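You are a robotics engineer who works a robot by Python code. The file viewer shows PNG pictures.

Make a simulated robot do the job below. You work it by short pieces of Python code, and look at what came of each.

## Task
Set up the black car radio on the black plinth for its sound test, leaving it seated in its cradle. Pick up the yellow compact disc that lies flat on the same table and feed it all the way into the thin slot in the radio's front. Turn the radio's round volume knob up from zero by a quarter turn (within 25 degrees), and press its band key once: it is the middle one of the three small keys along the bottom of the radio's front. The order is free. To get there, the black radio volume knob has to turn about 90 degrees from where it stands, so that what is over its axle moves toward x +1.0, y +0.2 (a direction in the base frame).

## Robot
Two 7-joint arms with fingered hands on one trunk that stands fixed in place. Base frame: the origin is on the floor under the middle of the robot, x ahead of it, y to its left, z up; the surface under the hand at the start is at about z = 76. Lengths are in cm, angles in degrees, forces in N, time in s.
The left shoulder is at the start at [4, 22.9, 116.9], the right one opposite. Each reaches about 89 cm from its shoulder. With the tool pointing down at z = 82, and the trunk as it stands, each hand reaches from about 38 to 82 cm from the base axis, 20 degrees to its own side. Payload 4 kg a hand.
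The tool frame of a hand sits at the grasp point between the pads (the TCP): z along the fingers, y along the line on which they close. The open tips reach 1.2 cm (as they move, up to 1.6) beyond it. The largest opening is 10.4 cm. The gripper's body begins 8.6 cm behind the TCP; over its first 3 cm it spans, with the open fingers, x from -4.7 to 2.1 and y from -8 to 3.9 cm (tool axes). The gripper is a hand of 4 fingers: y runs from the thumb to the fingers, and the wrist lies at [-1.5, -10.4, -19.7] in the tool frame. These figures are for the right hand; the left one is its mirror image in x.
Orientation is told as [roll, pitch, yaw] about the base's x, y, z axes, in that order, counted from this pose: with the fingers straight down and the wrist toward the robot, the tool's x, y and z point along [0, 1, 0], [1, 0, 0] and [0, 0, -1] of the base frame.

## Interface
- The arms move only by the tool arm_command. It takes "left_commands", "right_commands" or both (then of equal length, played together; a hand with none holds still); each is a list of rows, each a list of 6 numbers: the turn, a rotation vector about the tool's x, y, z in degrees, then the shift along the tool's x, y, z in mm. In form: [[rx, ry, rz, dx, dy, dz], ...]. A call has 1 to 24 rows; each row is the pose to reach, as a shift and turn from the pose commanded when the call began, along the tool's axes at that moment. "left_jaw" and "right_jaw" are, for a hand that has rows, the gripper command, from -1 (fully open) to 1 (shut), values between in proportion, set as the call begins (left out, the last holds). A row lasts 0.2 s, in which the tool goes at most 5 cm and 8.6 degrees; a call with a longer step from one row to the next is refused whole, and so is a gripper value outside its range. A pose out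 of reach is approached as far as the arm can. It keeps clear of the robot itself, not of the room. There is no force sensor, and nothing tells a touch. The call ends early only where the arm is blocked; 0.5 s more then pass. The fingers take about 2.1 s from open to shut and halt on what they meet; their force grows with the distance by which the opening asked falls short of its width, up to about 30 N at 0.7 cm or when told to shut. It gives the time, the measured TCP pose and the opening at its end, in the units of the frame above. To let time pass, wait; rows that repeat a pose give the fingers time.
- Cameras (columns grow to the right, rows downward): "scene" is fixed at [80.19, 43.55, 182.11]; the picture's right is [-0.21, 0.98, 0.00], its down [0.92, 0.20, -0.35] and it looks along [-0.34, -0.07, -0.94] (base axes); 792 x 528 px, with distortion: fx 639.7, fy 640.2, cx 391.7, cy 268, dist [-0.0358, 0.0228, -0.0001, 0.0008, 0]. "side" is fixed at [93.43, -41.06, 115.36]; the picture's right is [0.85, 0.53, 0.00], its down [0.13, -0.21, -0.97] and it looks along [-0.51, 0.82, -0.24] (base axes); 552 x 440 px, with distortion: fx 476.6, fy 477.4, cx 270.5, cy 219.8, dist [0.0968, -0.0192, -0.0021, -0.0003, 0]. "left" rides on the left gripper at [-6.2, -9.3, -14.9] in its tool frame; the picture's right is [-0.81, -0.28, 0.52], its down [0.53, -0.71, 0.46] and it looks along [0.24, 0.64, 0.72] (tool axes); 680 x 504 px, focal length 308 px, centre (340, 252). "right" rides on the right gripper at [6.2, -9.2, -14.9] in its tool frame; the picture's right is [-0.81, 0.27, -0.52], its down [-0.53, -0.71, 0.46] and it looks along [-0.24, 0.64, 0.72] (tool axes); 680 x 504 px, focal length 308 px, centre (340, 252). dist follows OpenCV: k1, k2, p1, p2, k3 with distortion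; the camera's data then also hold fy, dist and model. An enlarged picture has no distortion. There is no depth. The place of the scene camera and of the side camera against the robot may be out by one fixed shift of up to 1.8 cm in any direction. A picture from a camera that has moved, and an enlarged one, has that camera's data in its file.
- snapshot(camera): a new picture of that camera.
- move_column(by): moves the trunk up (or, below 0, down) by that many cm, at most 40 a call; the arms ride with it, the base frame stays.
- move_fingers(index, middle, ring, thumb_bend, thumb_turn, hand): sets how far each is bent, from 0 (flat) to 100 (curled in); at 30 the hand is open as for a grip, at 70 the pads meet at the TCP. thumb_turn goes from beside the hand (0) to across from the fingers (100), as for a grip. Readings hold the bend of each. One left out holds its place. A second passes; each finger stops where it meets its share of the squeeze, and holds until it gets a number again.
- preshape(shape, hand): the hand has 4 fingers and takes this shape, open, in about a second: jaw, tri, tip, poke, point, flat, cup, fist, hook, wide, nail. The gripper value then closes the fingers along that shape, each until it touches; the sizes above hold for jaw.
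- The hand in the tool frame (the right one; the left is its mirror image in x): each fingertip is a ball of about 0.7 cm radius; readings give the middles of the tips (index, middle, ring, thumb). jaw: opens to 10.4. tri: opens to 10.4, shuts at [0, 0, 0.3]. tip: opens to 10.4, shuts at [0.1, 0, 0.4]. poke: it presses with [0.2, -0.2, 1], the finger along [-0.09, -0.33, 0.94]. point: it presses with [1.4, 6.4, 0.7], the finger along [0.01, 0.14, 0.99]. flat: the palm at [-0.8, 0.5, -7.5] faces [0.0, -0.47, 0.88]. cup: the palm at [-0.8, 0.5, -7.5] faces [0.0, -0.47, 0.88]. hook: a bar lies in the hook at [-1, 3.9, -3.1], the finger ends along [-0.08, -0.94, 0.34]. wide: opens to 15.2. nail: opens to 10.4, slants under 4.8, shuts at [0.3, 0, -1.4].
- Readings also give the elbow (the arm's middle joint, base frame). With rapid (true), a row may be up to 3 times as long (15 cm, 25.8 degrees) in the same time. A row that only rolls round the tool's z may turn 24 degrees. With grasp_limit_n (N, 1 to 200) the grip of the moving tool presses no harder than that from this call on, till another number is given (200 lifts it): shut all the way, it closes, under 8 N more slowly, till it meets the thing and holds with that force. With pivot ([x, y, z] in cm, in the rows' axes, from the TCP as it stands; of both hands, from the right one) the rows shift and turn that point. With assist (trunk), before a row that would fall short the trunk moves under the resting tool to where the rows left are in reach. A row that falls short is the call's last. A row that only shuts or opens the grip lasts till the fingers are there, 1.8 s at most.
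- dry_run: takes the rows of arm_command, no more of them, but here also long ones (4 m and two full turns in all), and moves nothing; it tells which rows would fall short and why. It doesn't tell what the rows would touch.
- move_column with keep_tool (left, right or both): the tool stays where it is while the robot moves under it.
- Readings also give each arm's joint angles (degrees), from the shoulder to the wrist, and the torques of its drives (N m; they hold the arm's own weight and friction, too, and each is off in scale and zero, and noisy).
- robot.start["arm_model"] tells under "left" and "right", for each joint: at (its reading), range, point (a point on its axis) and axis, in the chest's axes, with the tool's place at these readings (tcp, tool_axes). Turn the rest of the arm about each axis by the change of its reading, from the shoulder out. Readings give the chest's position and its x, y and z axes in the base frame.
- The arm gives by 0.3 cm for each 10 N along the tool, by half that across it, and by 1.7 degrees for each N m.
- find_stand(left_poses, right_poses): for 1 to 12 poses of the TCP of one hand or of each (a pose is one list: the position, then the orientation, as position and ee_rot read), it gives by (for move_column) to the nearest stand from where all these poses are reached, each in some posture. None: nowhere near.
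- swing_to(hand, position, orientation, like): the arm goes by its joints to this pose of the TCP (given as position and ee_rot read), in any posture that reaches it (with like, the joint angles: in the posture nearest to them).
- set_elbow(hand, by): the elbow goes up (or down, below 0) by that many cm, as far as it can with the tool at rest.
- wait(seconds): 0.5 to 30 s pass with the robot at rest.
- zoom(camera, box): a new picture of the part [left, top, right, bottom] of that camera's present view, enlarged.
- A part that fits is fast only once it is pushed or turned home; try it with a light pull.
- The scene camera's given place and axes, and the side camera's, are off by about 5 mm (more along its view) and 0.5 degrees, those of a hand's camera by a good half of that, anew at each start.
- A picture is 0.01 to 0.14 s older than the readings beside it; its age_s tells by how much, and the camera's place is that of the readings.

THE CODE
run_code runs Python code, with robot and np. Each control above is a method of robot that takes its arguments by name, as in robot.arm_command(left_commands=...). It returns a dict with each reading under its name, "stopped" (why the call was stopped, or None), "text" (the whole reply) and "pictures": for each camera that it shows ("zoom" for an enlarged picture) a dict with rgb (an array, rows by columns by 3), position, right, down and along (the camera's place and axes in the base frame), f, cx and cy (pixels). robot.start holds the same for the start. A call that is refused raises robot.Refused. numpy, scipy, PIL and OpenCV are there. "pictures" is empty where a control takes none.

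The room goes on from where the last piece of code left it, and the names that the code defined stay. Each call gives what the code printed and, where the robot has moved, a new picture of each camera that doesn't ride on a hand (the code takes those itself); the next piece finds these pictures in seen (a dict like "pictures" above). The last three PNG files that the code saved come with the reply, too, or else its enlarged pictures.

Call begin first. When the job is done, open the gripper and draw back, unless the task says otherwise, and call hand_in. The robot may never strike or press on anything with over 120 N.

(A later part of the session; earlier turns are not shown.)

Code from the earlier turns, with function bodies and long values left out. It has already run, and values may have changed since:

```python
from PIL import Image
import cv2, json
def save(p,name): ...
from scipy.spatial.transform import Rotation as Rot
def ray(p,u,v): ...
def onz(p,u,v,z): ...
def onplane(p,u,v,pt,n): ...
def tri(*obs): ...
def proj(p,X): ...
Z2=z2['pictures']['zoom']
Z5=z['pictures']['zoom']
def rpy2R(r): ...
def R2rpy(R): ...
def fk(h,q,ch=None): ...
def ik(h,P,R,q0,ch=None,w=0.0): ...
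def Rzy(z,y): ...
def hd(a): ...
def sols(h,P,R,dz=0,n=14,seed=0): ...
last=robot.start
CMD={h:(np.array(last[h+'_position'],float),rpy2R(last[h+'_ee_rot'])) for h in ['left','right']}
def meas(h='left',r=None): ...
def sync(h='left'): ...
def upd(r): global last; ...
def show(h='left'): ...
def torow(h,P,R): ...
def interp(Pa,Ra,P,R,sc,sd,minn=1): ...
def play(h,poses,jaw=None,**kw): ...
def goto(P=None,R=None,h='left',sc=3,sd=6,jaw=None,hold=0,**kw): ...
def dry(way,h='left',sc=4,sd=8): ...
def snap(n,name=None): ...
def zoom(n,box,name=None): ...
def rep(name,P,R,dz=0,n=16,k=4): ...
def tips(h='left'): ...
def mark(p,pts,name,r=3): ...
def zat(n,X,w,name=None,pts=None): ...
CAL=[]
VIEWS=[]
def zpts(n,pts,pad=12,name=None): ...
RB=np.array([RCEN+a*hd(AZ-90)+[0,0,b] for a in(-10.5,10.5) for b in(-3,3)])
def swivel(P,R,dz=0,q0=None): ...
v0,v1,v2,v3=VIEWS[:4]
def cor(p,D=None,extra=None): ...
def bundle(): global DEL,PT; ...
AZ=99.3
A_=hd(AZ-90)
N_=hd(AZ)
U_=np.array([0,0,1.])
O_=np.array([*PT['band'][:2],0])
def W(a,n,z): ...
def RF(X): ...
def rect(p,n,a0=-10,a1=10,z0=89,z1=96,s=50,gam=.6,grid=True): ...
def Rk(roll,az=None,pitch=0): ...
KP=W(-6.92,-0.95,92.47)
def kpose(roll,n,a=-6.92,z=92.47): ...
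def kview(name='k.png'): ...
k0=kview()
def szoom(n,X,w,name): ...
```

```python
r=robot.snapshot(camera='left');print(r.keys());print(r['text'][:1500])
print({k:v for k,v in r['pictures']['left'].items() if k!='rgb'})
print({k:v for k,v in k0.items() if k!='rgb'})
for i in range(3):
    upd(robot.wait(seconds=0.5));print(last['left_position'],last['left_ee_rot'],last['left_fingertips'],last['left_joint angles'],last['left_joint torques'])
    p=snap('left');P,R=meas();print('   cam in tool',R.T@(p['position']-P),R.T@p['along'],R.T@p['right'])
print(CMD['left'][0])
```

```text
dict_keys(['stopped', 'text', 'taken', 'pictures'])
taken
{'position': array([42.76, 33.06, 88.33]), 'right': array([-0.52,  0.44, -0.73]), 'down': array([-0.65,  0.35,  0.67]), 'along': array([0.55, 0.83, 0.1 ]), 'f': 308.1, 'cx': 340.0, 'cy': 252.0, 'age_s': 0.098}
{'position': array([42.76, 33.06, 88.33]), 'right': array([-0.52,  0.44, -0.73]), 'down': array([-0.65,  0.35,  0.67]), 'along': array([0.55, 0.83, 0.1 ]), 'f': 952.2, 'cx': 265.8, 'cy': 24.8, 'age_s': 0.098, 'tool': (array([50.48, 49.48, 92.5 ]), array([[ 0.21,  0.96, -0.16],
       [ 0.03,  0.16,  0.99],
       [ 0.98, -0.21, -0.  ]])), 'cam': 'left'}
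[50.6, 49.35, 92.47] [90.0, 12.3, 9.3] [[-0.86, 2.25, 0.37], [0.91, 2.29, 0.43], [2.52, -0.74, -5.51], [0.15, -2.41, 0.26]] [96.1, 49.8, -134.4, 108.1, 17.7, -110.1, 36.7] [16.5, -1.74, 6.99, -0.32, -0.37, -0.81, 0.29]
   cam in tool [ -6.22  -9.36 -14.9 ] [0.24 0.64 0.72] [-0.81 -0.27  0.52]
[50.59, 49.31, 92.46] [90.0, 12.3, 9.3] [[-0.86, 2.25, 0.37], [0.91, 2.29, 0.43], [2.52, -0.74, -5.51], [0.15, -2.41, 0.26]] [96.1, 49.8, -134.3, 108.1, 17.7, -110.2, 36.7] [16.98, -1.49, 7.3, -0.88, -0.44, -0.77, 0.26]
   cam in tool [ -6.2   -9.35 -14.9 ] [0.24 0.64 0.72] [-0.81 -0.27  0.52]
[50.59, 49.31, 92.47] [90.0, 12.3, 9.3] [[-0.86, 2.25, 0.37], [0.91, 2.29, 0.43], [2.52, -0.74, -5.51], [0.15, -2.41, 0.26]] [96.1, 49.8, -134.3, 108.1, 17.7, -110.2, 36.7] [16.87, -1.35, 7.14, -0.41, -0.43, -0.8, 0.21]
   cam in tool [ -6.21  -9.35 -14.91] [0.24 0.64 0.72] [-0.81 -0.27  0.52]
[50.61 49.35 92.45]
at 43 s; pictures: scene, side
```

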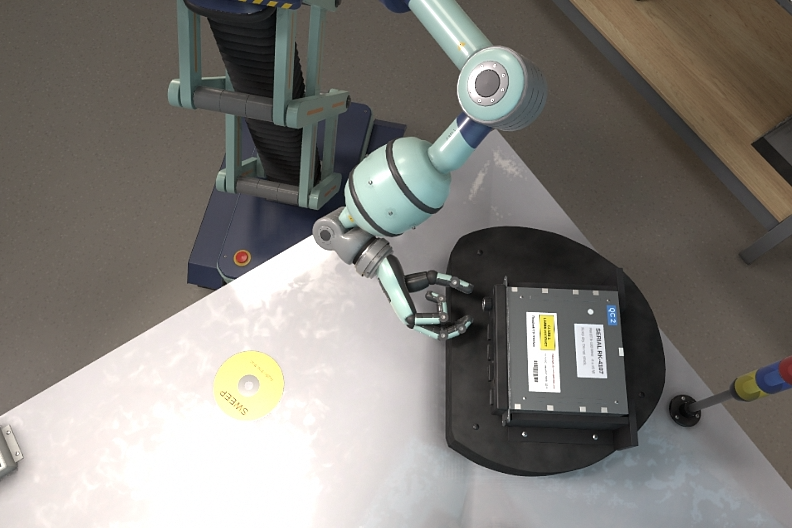

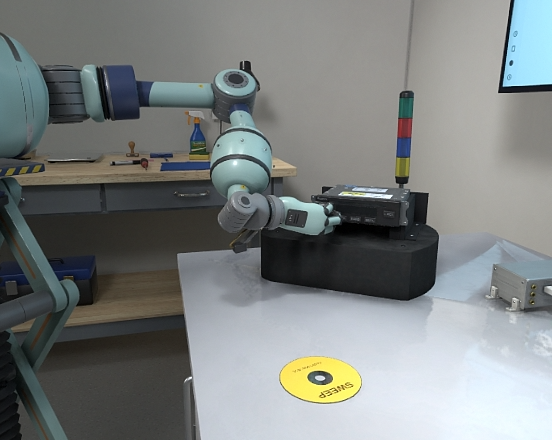

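```python
def rest(s=1.0,pr=True):
    upd(robot.wait(seconds=s))
    if pr:show()
k0=kview();ks=szoom('scene',KP,110,'a.png');print(RF(tips()))
```

```text
[[-4.82 -2.87 91.15]
 [-4.41 -2.81 92.87]
 [-7.02 -8.75 95.09]
 [-9.16 -2.98 93.13]]
at 43 s; pictures: k.png, a.png
```

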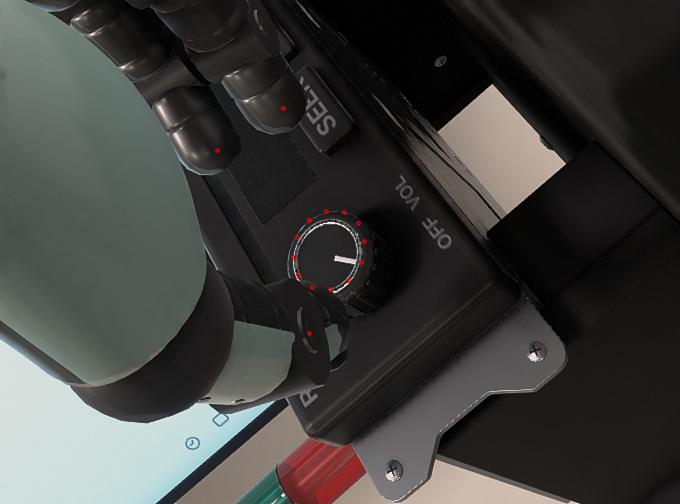

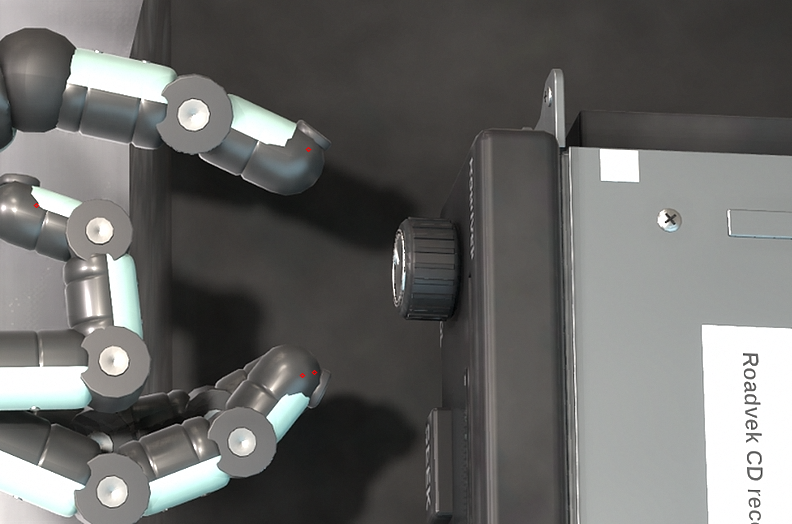

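```python
def intool(p,u,v,z,tool):
    P,R=tool;X=onplane(cor(p),u,v,P+z*R[:,2],R[:,2]);return R.T@(X-P)
print('earlier idx',intool(CAL[0][2],364,165,.37,CAL[0][4]),'mid',intool(CAL[0][2],296,215,.44,CAL[0][4]))
P,R=CAL[0][4];print((CAL[0][3]-P)@R, R.T@(CAL[0][2]['position']-P))
print('now idx',intool(k0,272,100,.37,meas()),'mid',intool(k0,207,143,.43,meas()))
print(last['left_fingertips'])
print('mid tri',RF(tri((cor(k0),207,143),(cor(ks),292,373))[0]),tri((cor(k0),207,143),(cor(ks),292,373))[1])
print('thumb scene',RF(onz(cor(ks),295,163,93.13)),'mid scene',RF(onz(cor(ks),292,373,92.87)),'knob face',RF(onz(cor(ks),399,264,92.47)))
print('knob',RF(onplane(cor(k0),327,255,W(0,-.97,0),N_)),RF(tri((cor(k0),327,255),(cor(ks),399,264))[0]))
```

```text
earlier idx [-0.84  1.83  0.37] mid [0.86 1.73 0.44]
[[-0.8   1.92  0.37]
 [ 0.88  1.79  0.44]
 [ 2.53 -0.73 -5.53]
 [-0.06 -1.89  0.33]] [ -6.38  -9.52 -14.84]
now idx [-0.68  2.59  0.37] mid [1.09 2.59 0.43]
[[-0.86, 2.25, 0.37], [0.91, 2.29, 0.43], [2.52, -0.74, -5.51], [0.15, -2.41, 0.26]]
mid tri [-4.39 -3.24 92.85] [0.04, 0.04]
thumb scene [-8.83 -3.25 93.13] mid scene [-4.36 -3.27 92.87] knob face [-6.94 -1.   92.47]
knob [-7.01 -0.97 92.56] [-6.96 -0.99 92.54]
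at 43 s; pictures: none, as the robot has not moved
```

```python
def kpose(roll,n,a=-6.95,z=92.52):
    R=Rk(roll);return W(a,n,z)-0.22*R[:,1],R
goto(*kpose(12,-3.2),sc=.3);goto(*kpose(12,-1.6),sc=.5);goto(*kpose(12,-0.75),sc=.2);rest()
k1=kview();ks1=szoom('scene',KP,90,'a.png');print(RF(tips()))
```

```text
t=47.2 stop=None P=[49.85 51.63 92.51] dP=[-0.02 -0.09 -0.06] dR=[-0.05  0.3   0.  ] w=3.17
  q=[91.3, 56.2, -127.7, 108.4, 10.7, -108.8, 31.3] elb=[25.3, 50.33, 115.29] chest=[1.59, 0.02, 116.72]
  tq=[16.36, 0.13, 7.33, -0.39, -0.55, -0.62, 0.2] bend=[57.0, 58.0, 95.0, 58.0, 100.0]
[[-5.18 -0.46 91.19]
 [-4.76 -0.4  92.91]
 [-7.38 -6.34 95.13]
 [-9.52 -0.57 93.17]]
at 47 s; pictures: scene, side, k.png, a.png
```

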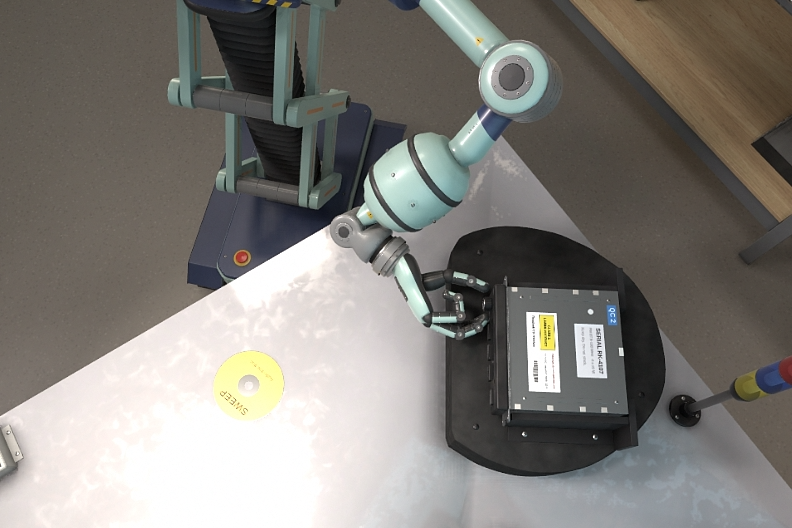

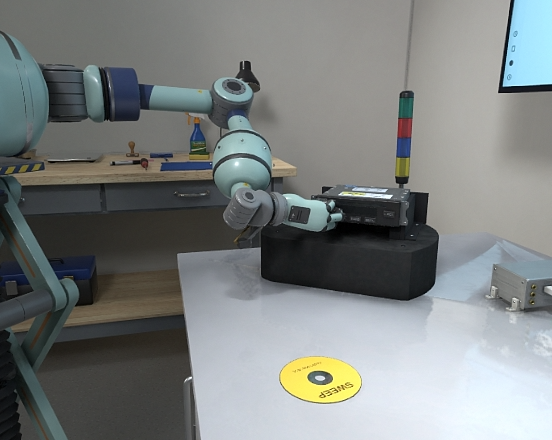

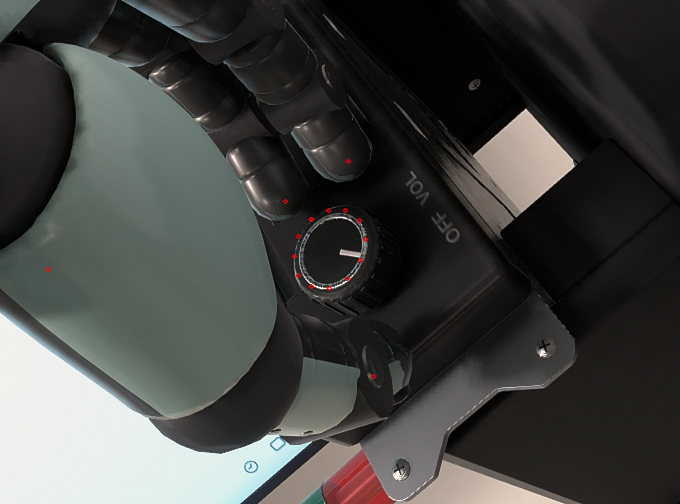

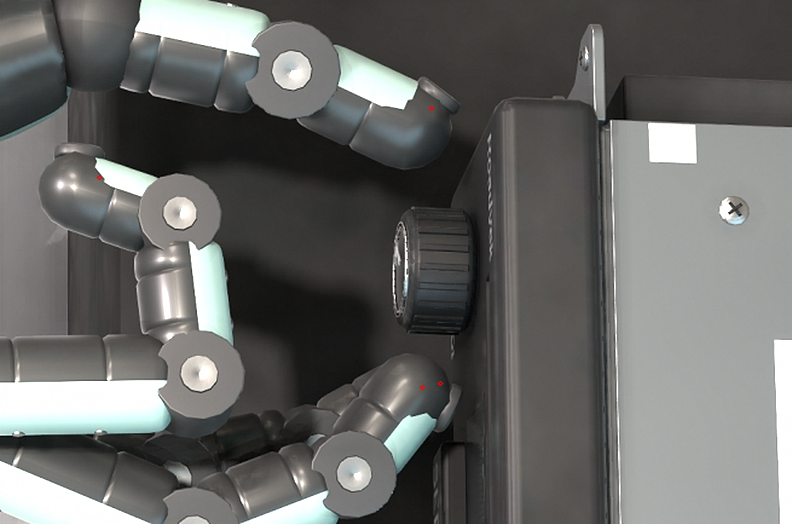

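```python
goto(*kpose(12,-0.5),sc=.1);rest(.5)
goto(jaw=1,hold=8,grasp_limit_n=8);rest();print(last['left_fingertips'])
k2=kview();ks2=szoom('scene',KP,90,'a.png');print(RF(tips()))
```

```text
t=48.5 stop=None P=[49.69 51.92 92.52] dP=[-0.13 -0.04 -0.05] dR=[-0.05  0.3   0.  ] w=3.17
  q=[91.3, 56.6, -127.8, 108.6, 10.5, -108.7, 31.3] elb=[24.95, 50.38, 115.46] chest=[1.58, 0.02, 116.72]
  tq=[15.66, -0.66, 7.29, -0.22, -0.5, -0.69, 0.23] bend=[57.0, 58.0, 95.0, 58.0, 100.0]
t=52.3 stop=None P=[49.73 51.94 92.48] dP=[-0.09 -0.02 -0.09] dR=[-0.05  0.3   0.  ] w=1.41
  q=[91.3, 56.6, -127.8, 108.5, 10.5, -108.6, 31.2] elb=[24.95, 50.38, 115.46] chest=[1.62, 0.03, 116.72]
  tq=[16.03, -0.1, 7.3, -0.08, -0.45, -1.03, 0.21] bend=[65.0, 65.0, 100.0, 64.0, 100.0]
[[-0.84, 1.3, 0.38], [0.93, 1.41, 0.39], [2.45, -0.34, -6.6], [0.0, -1.52, 0.3]]
[[-6.17 -0.13 91.38]
 [-5.69 -0.12 93.09]
 [-7.07 -7.11 94.95]
 [-8.75 -0.21 92.8 ]]
at 52 s; pictures: scene, side, k.png, a.png
```

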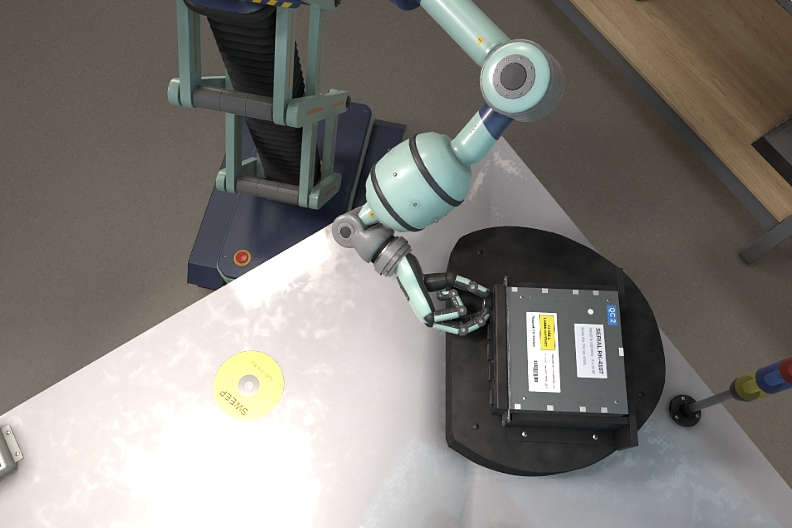

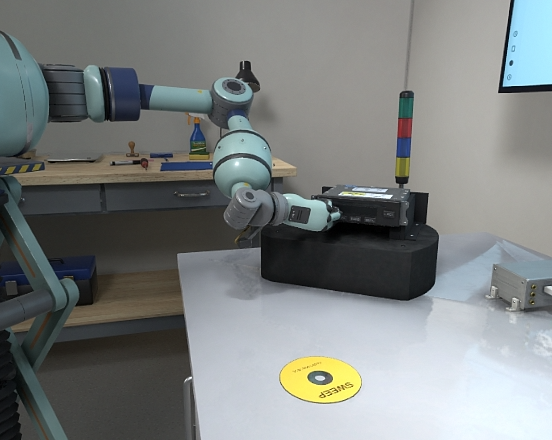

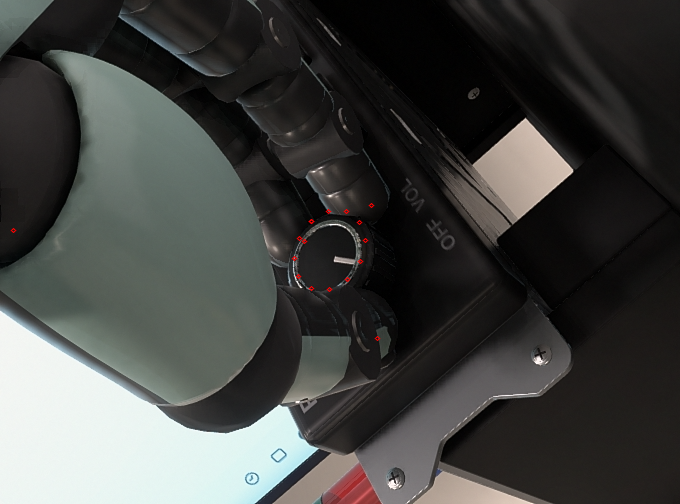

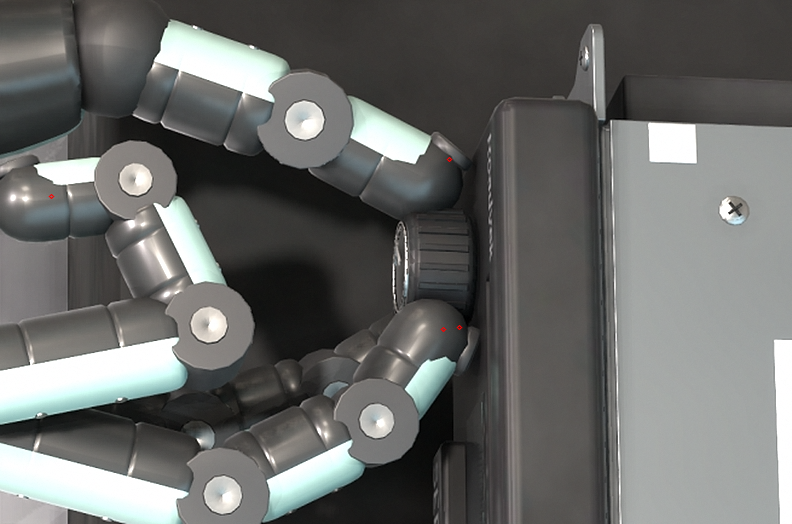

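```python
Pg,Rg=CMD['left'];piv=np.array([0.02,0.12,0]);PV=Pg+Rg@piv
def kroll(r0,r1,st=4):
    n=int(np.ceil(abs(r1-r0)/st))
    return [(PV-Rk(r)@piv,Rk(r)) for r in np.linspace(r0,r1,n+1)[1:]]
ps=kroll(12,104)
print(robot.dry_run(left_commands=[torow('left',*p) for p in ps])['text'])
play('left',kroll(12,57,3));rest();print(last['left_fingertips'])
k3=kview();ks3=szoom('scene',KP,90,'a.png')
def krect(ps,name='r.png'):
    Image.fromarray(np.hstack([rect(p,-.97,-9.5,-4.5,90,95,s=70) for p in ps])).save(name)
krect([k2,k3])
```

```text
every row is in reach
left fingertips at the last pose, as now bent (base frame): [[48.7, 52.2, 91.5], [50.4, 52.5, 91.1], [53.5, 45.9, 92.5], [50.2, 52.3, 94.1]]
t=56.6 stop=None P=[49.87 52.01 92.67] dP=[0.01 0.04 0.02] dR=[-0.38 -0.06 -0.11] w=1.37
  q=[97.7, 55.0, -124.4, 102.1, 40.9, -99.7, -8.7] elb=[25.91, 49.54, 118.33] chest=[1.64, 0.05, 116.87]
  tq=[17.69, -2.06, 8.13, -0.61, -0.48, -0.92, 0.15] bend=[65.0, 64.0, 100.0, 64.0, 100.0]
[[-0.86, 1.28, 0.41], [0.79, 1.36, 0.38], [2.45, -0.34, -6.6], [0.0, -1.54, 0.3]]
at 57 s; pictures: scene, side, k.png, a.png, r.png
```

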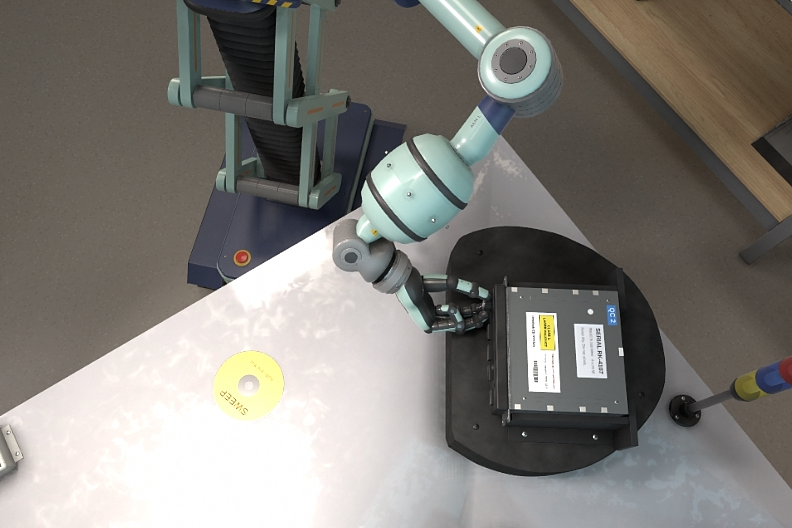

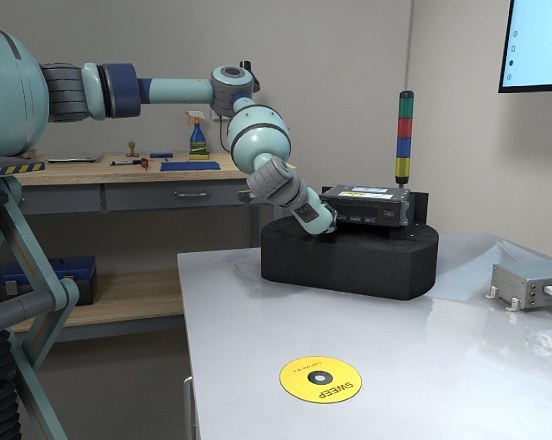

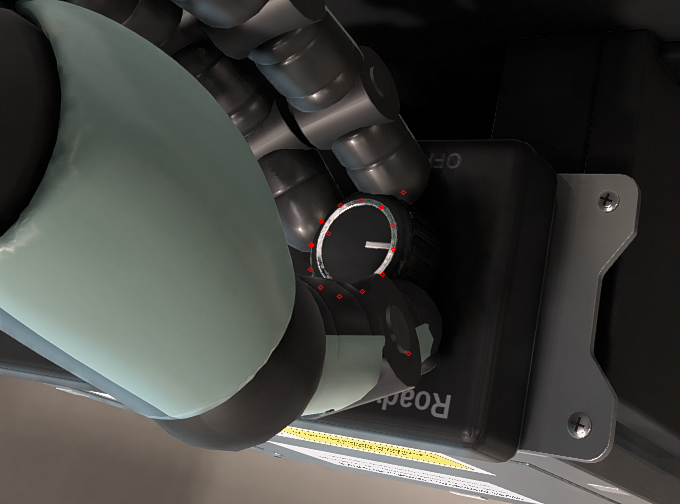

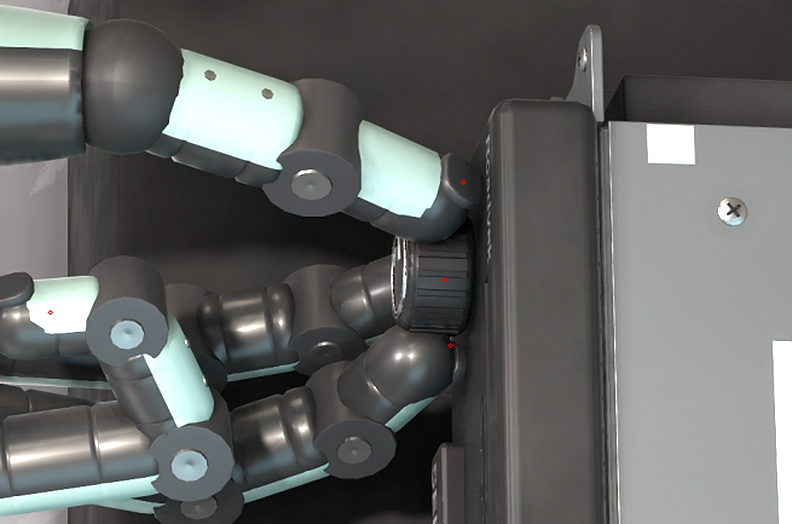

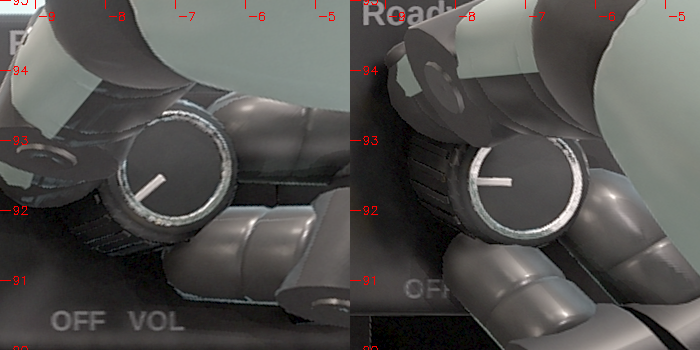

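```python
play('left',kroll(57,105,3));rest();print(last['left_fingertips'])
k4=kview();ks4=szoom('side',KP,90,'a.png');krect([k2,k4])
```

```text
t=61.5 stop=None P=[49.92 51.81 92.68] dP=[-0.04 -0.17 -0.  ] dR=[-0.11  0.18 -0.09] w=1.49
  q=[97.2, 43.9, -125.9, 79.9, 70.0, -105.4, -52.5] elb=[30.49, 45.03, 118.03] chest=[1.56, -0.15, 116.38]
  tq=[19.75, -0.14, 6.49, -2.31, -0.08, -0.9, 0.2] bend=[66.0, 65.0, 100.0, 64.0, 100.0]
[[-0.89, 1.16, 0.36], [0.86, 1.44, 0.3], [2.45, -0.34, -6.6], [0.14, -1.49, 0.28]]
at 61 s; pictures: scene, side, k.png, a.png, r.png
```

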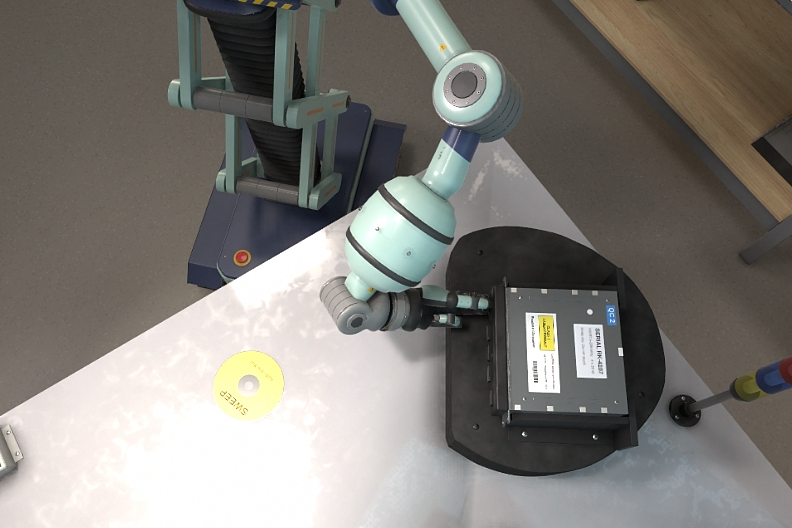

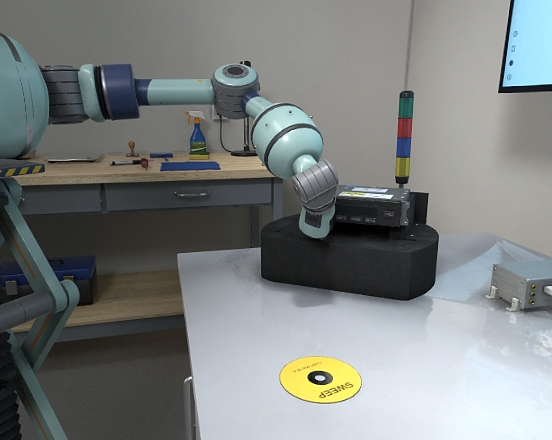

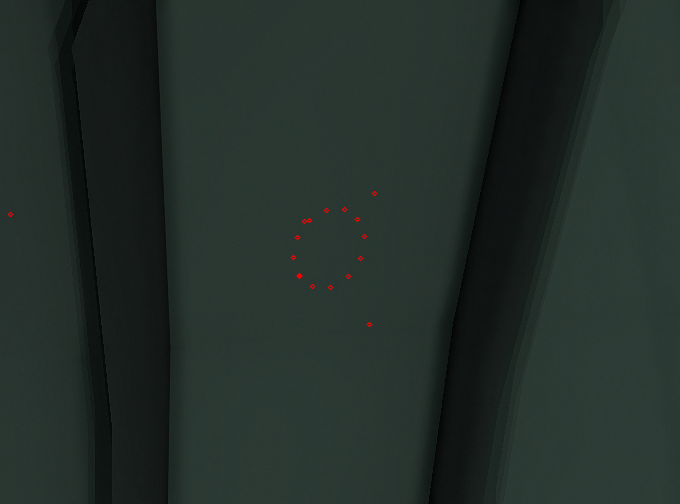

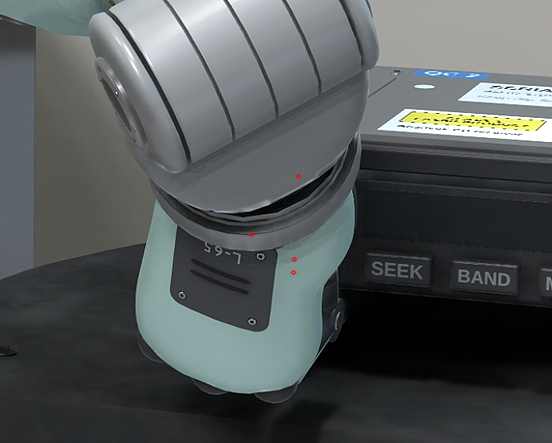

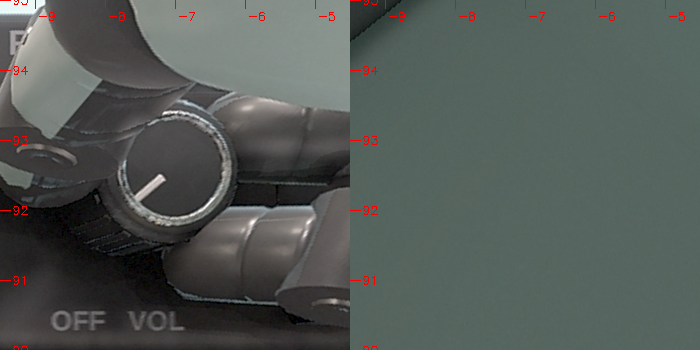

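```python
goto(jaw=0.42,hold=6);show()
P,R=CMD['left']
goto(P-2.5*N_,sc=.5);goto(P-7*N_+[0,0,1.5],Rk(60),sc=1.2,sd=6);rest()
v4=zpts('left',RB,name='v4.png');VIEWS.append(v4)
Z2b=zoom('scene',[440,250,680,470],'a.png');Z2b['cam']='scene'
krect([k2,v4])
def shift(pa,pb,box):
    a=cv2.cvtColor(np.asarray(pa['rgb']).astype('uint8'),cv2.COLOR_RGB2GRAY).astype('float32');b=cv2.cvtColor(np.asarray(pb['rgb']).astype('uint8'),cv2.COLOR_RGB2GRAY).astype('float32')
    l,t,r,bt=box;return cv2.phaseCorrelate(a[t:bt,l:r],b[t:bt,l:r],cv2.createHanningWindow((r-l,bt-t),cv2.CV_32F))
for bx in[(280,80,420,220),(280,250,420,390),(420,100,540,220)]:print(shift(Z2,Z2b,bx))
```

```text
t=64.0 stop=None P=[49.91 51.79 92.66] dP=[-0.05 -0.19 -0.02] dR=[-0.08  0.19  0.01] w=2.97
  q=[97.2, 43.9, -125.9, 79.9, 70.0, -105.5, -52.5] elb=[30.49, 44.71, 117.95] chest=[1.57, -0.15, 116.38]
  tq=[19.48, -1.37, 6.61, -2.48, -0.38, -0.94, 0.14] bend=[58.0, 59.0, 95.0, 59.0, 100.0]
t=68.5 stop=None P=[50.94 45.04 94.18] dP=[-0.15 -0.04 -0.  ] dR=[ 0.03 -0.2  -0.1 ] w=2.98
  q=[98.8, 45.8, -122.8, 101.6, 49.5, -105.8, -6.7] elb=[29.9, 45.86, 118.99] chest=[1.68, -0.02, 116.75]
  tq=[18.6, -1.58, 7.86, -1.05, -0.29, -0.65, 0.22] bend=[58.0, 59.0, 95.0, 59.0, 100.0]
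((-1.8089699774676689, 1.0469127895346588), 0.9323225808732304)
((-0.49312518247899106, 1.402311985393908), 0.8161606095087381)
((-1.7241488459331578, 0.17137682552843359), 0.9376144560178121)
at 68 s; pictures: scene, side, v4.png, a.png, r.png
```

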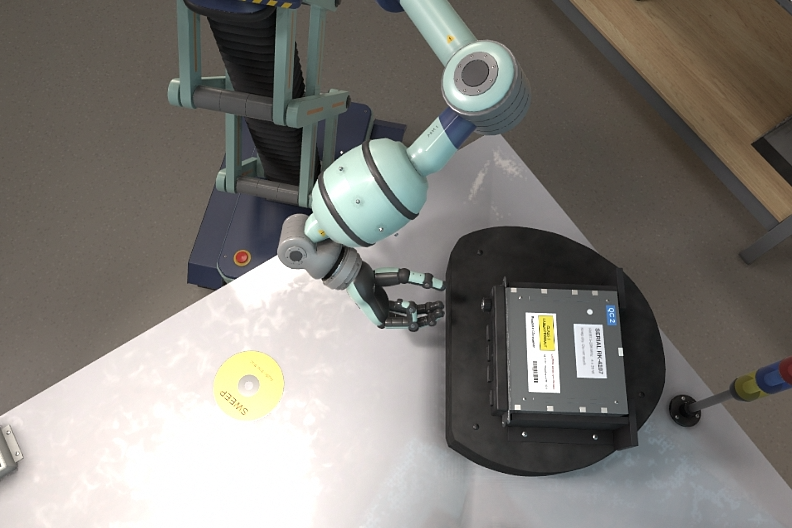

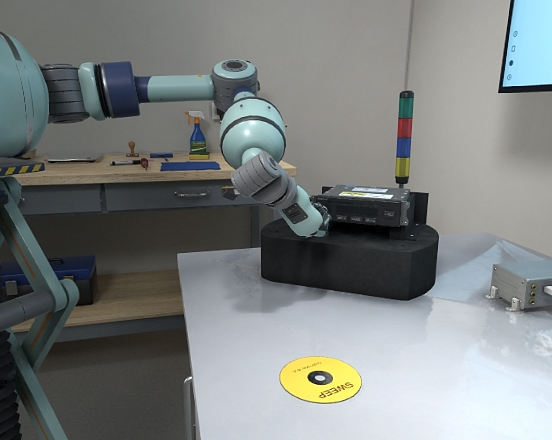

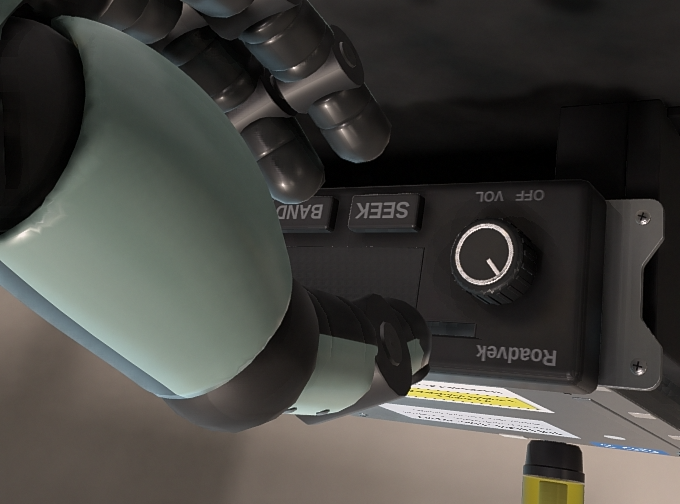

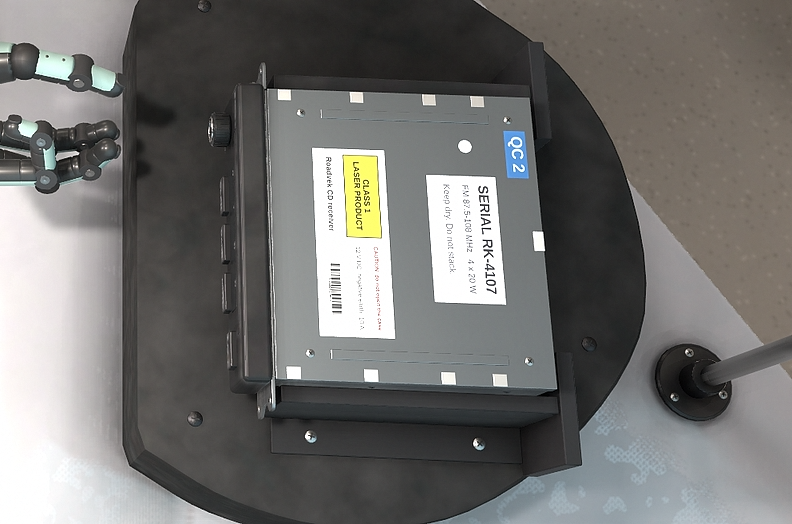

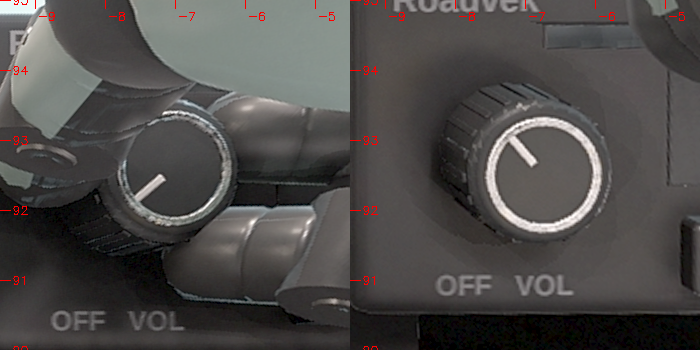

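```python
P,R=CMD['left'];goto(P-4*N_+[0,0,1],sc=2)
upd(robot.preshape(shape='poke',hand='left'));print(last['left_fingertips'],last['left_bend'])
def Rp(roll,t=19):return Rk(roll)@Rot.from_euler('x',-t,degrees=True).as_matrix()
RPK=Rp(35);print('finger dir',RF(O_+RPK@[0.09,-.33,.94]),'z',RPK[:,2])
TIPB=np.array([-0.05,0.5,0.0])   # visible ball centre in the tool frame
def ppose(a,n,z,R=None):
    R=RPK if R is None else R
    return W(a,n,z)-R@TIPB,R
dry([ppose(0,-6,92),ppose(0,-1.5,90.97),ppose(0,0,90.97)])
goto(*ppose(0,-7,92.5),sc=2);goto(*ppose(0,-1.8,90.97),sc=1);rest()
print(RF(tips()))
b1=szoom('scene',W(0,0,91),80,'a.png');b2=szoom('side',W(0,-1,91),70,'b.png');snap('left','l.png')
```

```text
[[-0.21, 0.63, 0.45], [0.92, -0.28, -4.58], [2.53, -0.72, -5.36], [-1.01, 0.0, -3.88]] [68.0, 91.0, 93.0, 100.0, 96.0]
finger dir [0.05 1.   0.08] z [ 0.11  0.98 -0.19]
every row is in reach
left fingertips at the last pose, as now bent (base frame): [[56.8, 54.0, 90.7], [56.2, 49.5, 93.0], [56.7, 48.9, 94.7], [55.5, 49.9, 91.1]]
t=75.5 stop=None P=[56.63 52.02 91.35] dP=[-0.1   0.08  0.07] dR=[-0.02 -0.24  0.18] w=0.0
  q=[97.7, 61.4, -123.1, 104.7, 22.7, -79.3, 3.7] elb=[22.64, 51.8, 116.44] chest=[1.47, -0.06, 115.86]
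  tq=[16.26, -2.09, 8.34, -0.76, -0.48, -0.38, 0.21] bend=[71.0, 93.0, 95.0, 100.0, 100.0]
[[-0.4  -1.31 91.08]
 [-1.49 -5.84 93.19]
 [-1.02 -6.47 94.8 ]
 [-2.1  -5.39 91.81]]
at 76 s; pictures: scene, side, a.png, b.png, l.png
```

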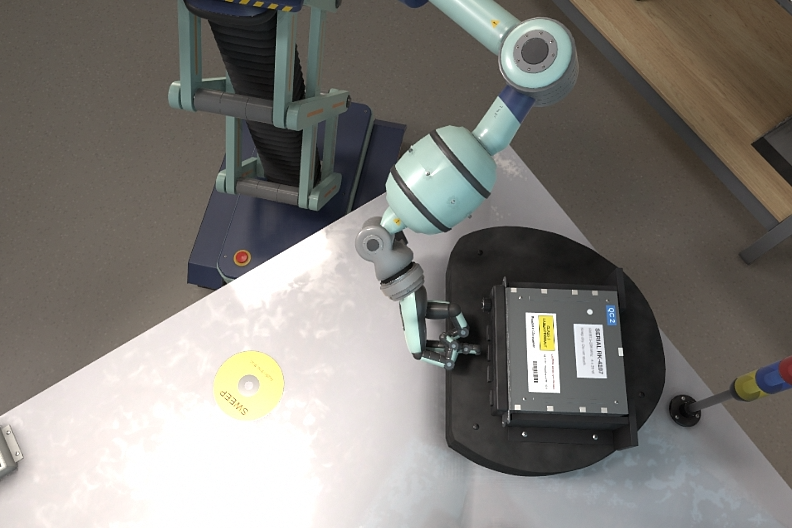

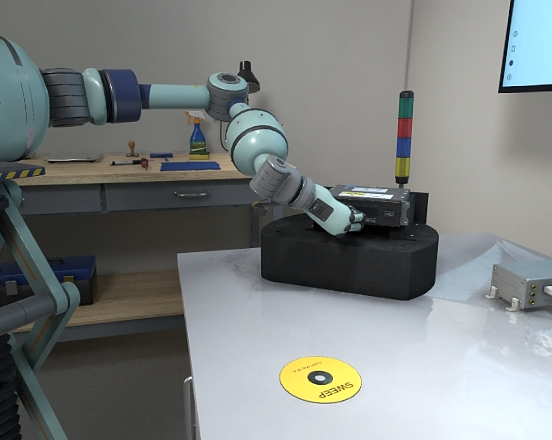

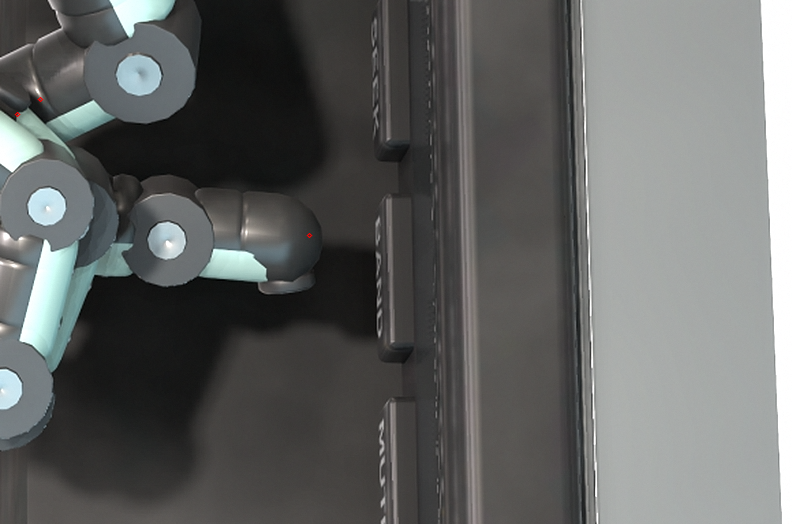

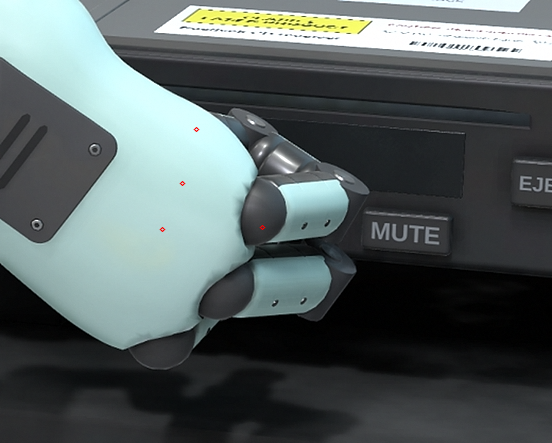

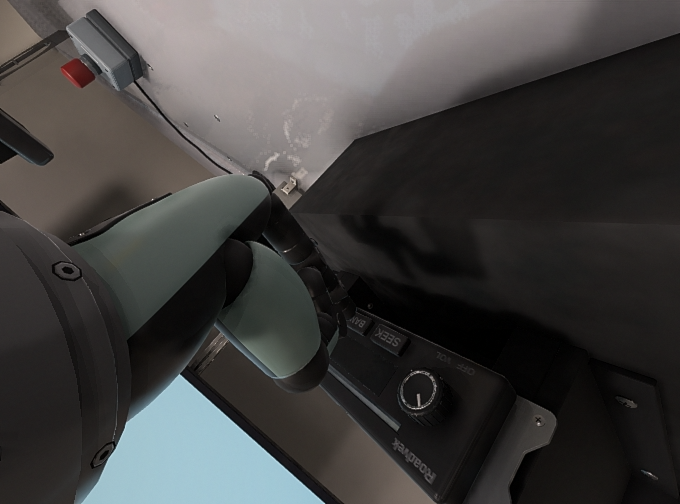

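```python
print(RF(onz(cor(b1),321,236,91.0)),RF(onz(cor(b1),380,280,90.97)))
P,R=CMD['left'];goto(P+0.55*A_+0.35*N_-[0,0,.05],sc=.3);rest()
print(last['left_fingertips'],RF(tips()))
b1=szoom('scene',W(0,0,91),80,'a.png')
b3=zpts('left',[W(a,0,91+b) for a in(-3,3) for b in(-2,2)],name=None)
im=(255*(np.asarray(b3['rgb'])/255.)**.55).astype('uint8');q=dict(b3);q['rgb']=im;mark(cor(q),np.vstack([tips()[:1],W(0,0,90.97)]),'l.png')
```

```text
[-0.41 -1.12 91.  ] [ 0.21 -0.25 90.97]
t=77.5 stop=None P=[57.26 52.39 91.31] dP=[0.05 0.02 0.08] dR=[-0.1  -0.22  0.23] w=0.0
  q=[97.4, 61.0, -122.9, 103.2, 22.9, -78.3, 3.3] elb=[23.06, 51.73, 116.71] chest=[1.48, -0.06, 115.86]
  tq=[16.53, -1.37, 8.47, -0.98, -0.52, -0.42, 0.21] bend=[71.0, 93.0, 95.0, 100.0, 100.0]
[[-0.2, 0.1, 0.28], [0.9, -0.42, -4.69], [2.49, -0.71, -5.46], [-0.58, -0.29, -4.16]] [[ 0.28 -1.05 91.04]
 [-0.81 -5.58 93.16]
 [-0.33 -6.2  94.76]
 [-1.41 -5.12 91.77]]
at 78 s; pictures: scene, side, a.png, l.png
```

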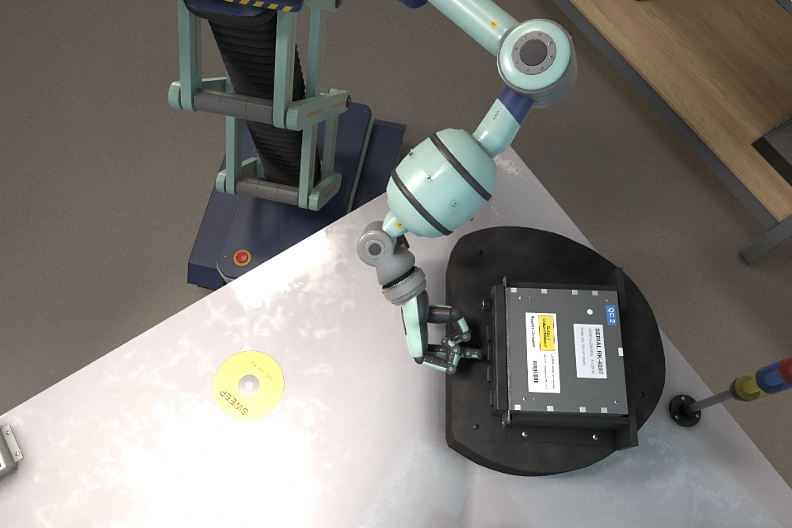

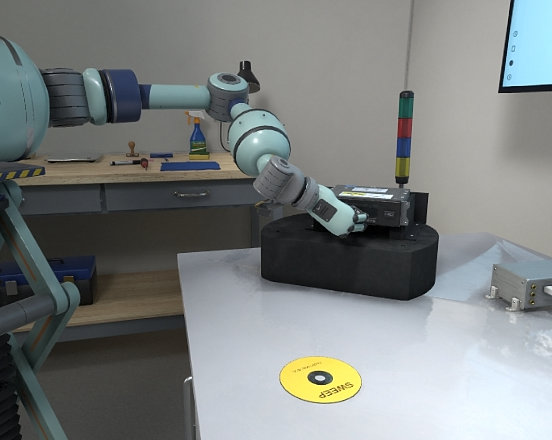

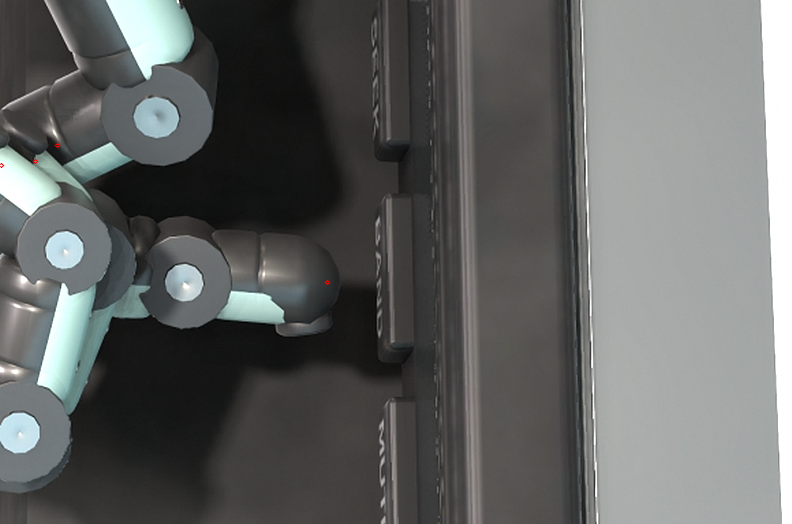

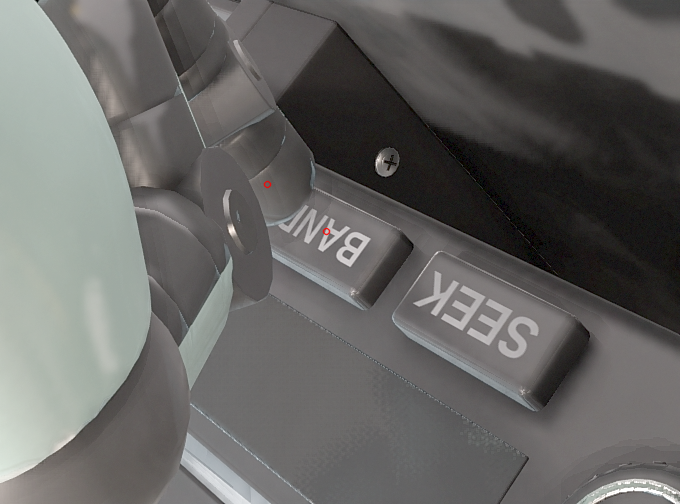

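```python
X,e=tri((cor(b3),267,180),(cor(b1),297,277));print(RF(X),e)
if abs(X[2]-90.97)<0.3:
    P,R=CMD['left'];P=P+[0,0,90.97-X[2]]
    goto(P,hold=1)
    goto(P+1.05*N_,sc=.15,hold=2);show()
    b4=szoom('scene',W(0,0,91),80,'a.png');print(last['left_fingertips'])
    b5=zpts('left',[W(a,0,91+b) for a in(-3,3) for b in(-2,2)],name=None)
    Image.fromarray((255*(np.asarray(b5['rgb'])/255.)**.55).astype('uint8')).save('l.png')
    goto(P-1*N_,sc=.5);rest()
    b6=szoom('scene',W(0,0,91),80,'b.png')
```

```text
[ 0.14 -1.37 91.01] [0.13, 0.13]
t=79.9 stop=None P=[57.17 53.36 91.23] dP=[ 0.13 -0.05  0.04] dR=[-0.02 -0.24  0.08] w=0.0
  q=[97.4, 62.2, -122.9, 102.9, 22.3, -77.1, 2.7] elb=[22.44, 52.07, 116.85] chest=[1.48, -0.1, 115.86]
  tq=[15.73, -0.08, 7.76, -1.86, -0.42, -0.83, 0.18] bend=[71.0, 93.0, 95.0, 100.0, 100.0]
[[-0.2, 0.1, 0.28], [0.9, -0.42, -4.69], [2.49, -0.71, -5.46], [-0.58, -0.29, -4.16]]
t=82.2 stop=None P=[57.31 51.39 91.28] dP=[-0.06  0.    0.09] dR=[ 0.11 -0.07  0.12] w=0.0
  q=[96.7, 60.0, -121.9, 103.7, 23.1, -79.8, 3.6] elb=[23.27, 51.4, 116.53] chest=[1.48, -0.06, 115.86]
  tq=[16.55, -1.78, 8.6, -0.87, -0.52, -0.36, 0.24] bend=[71.0, 93.0, 95.0, 100.0, 100.0]
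at 82 s; pictures: scene, side, a.png, l.png, b.png
```

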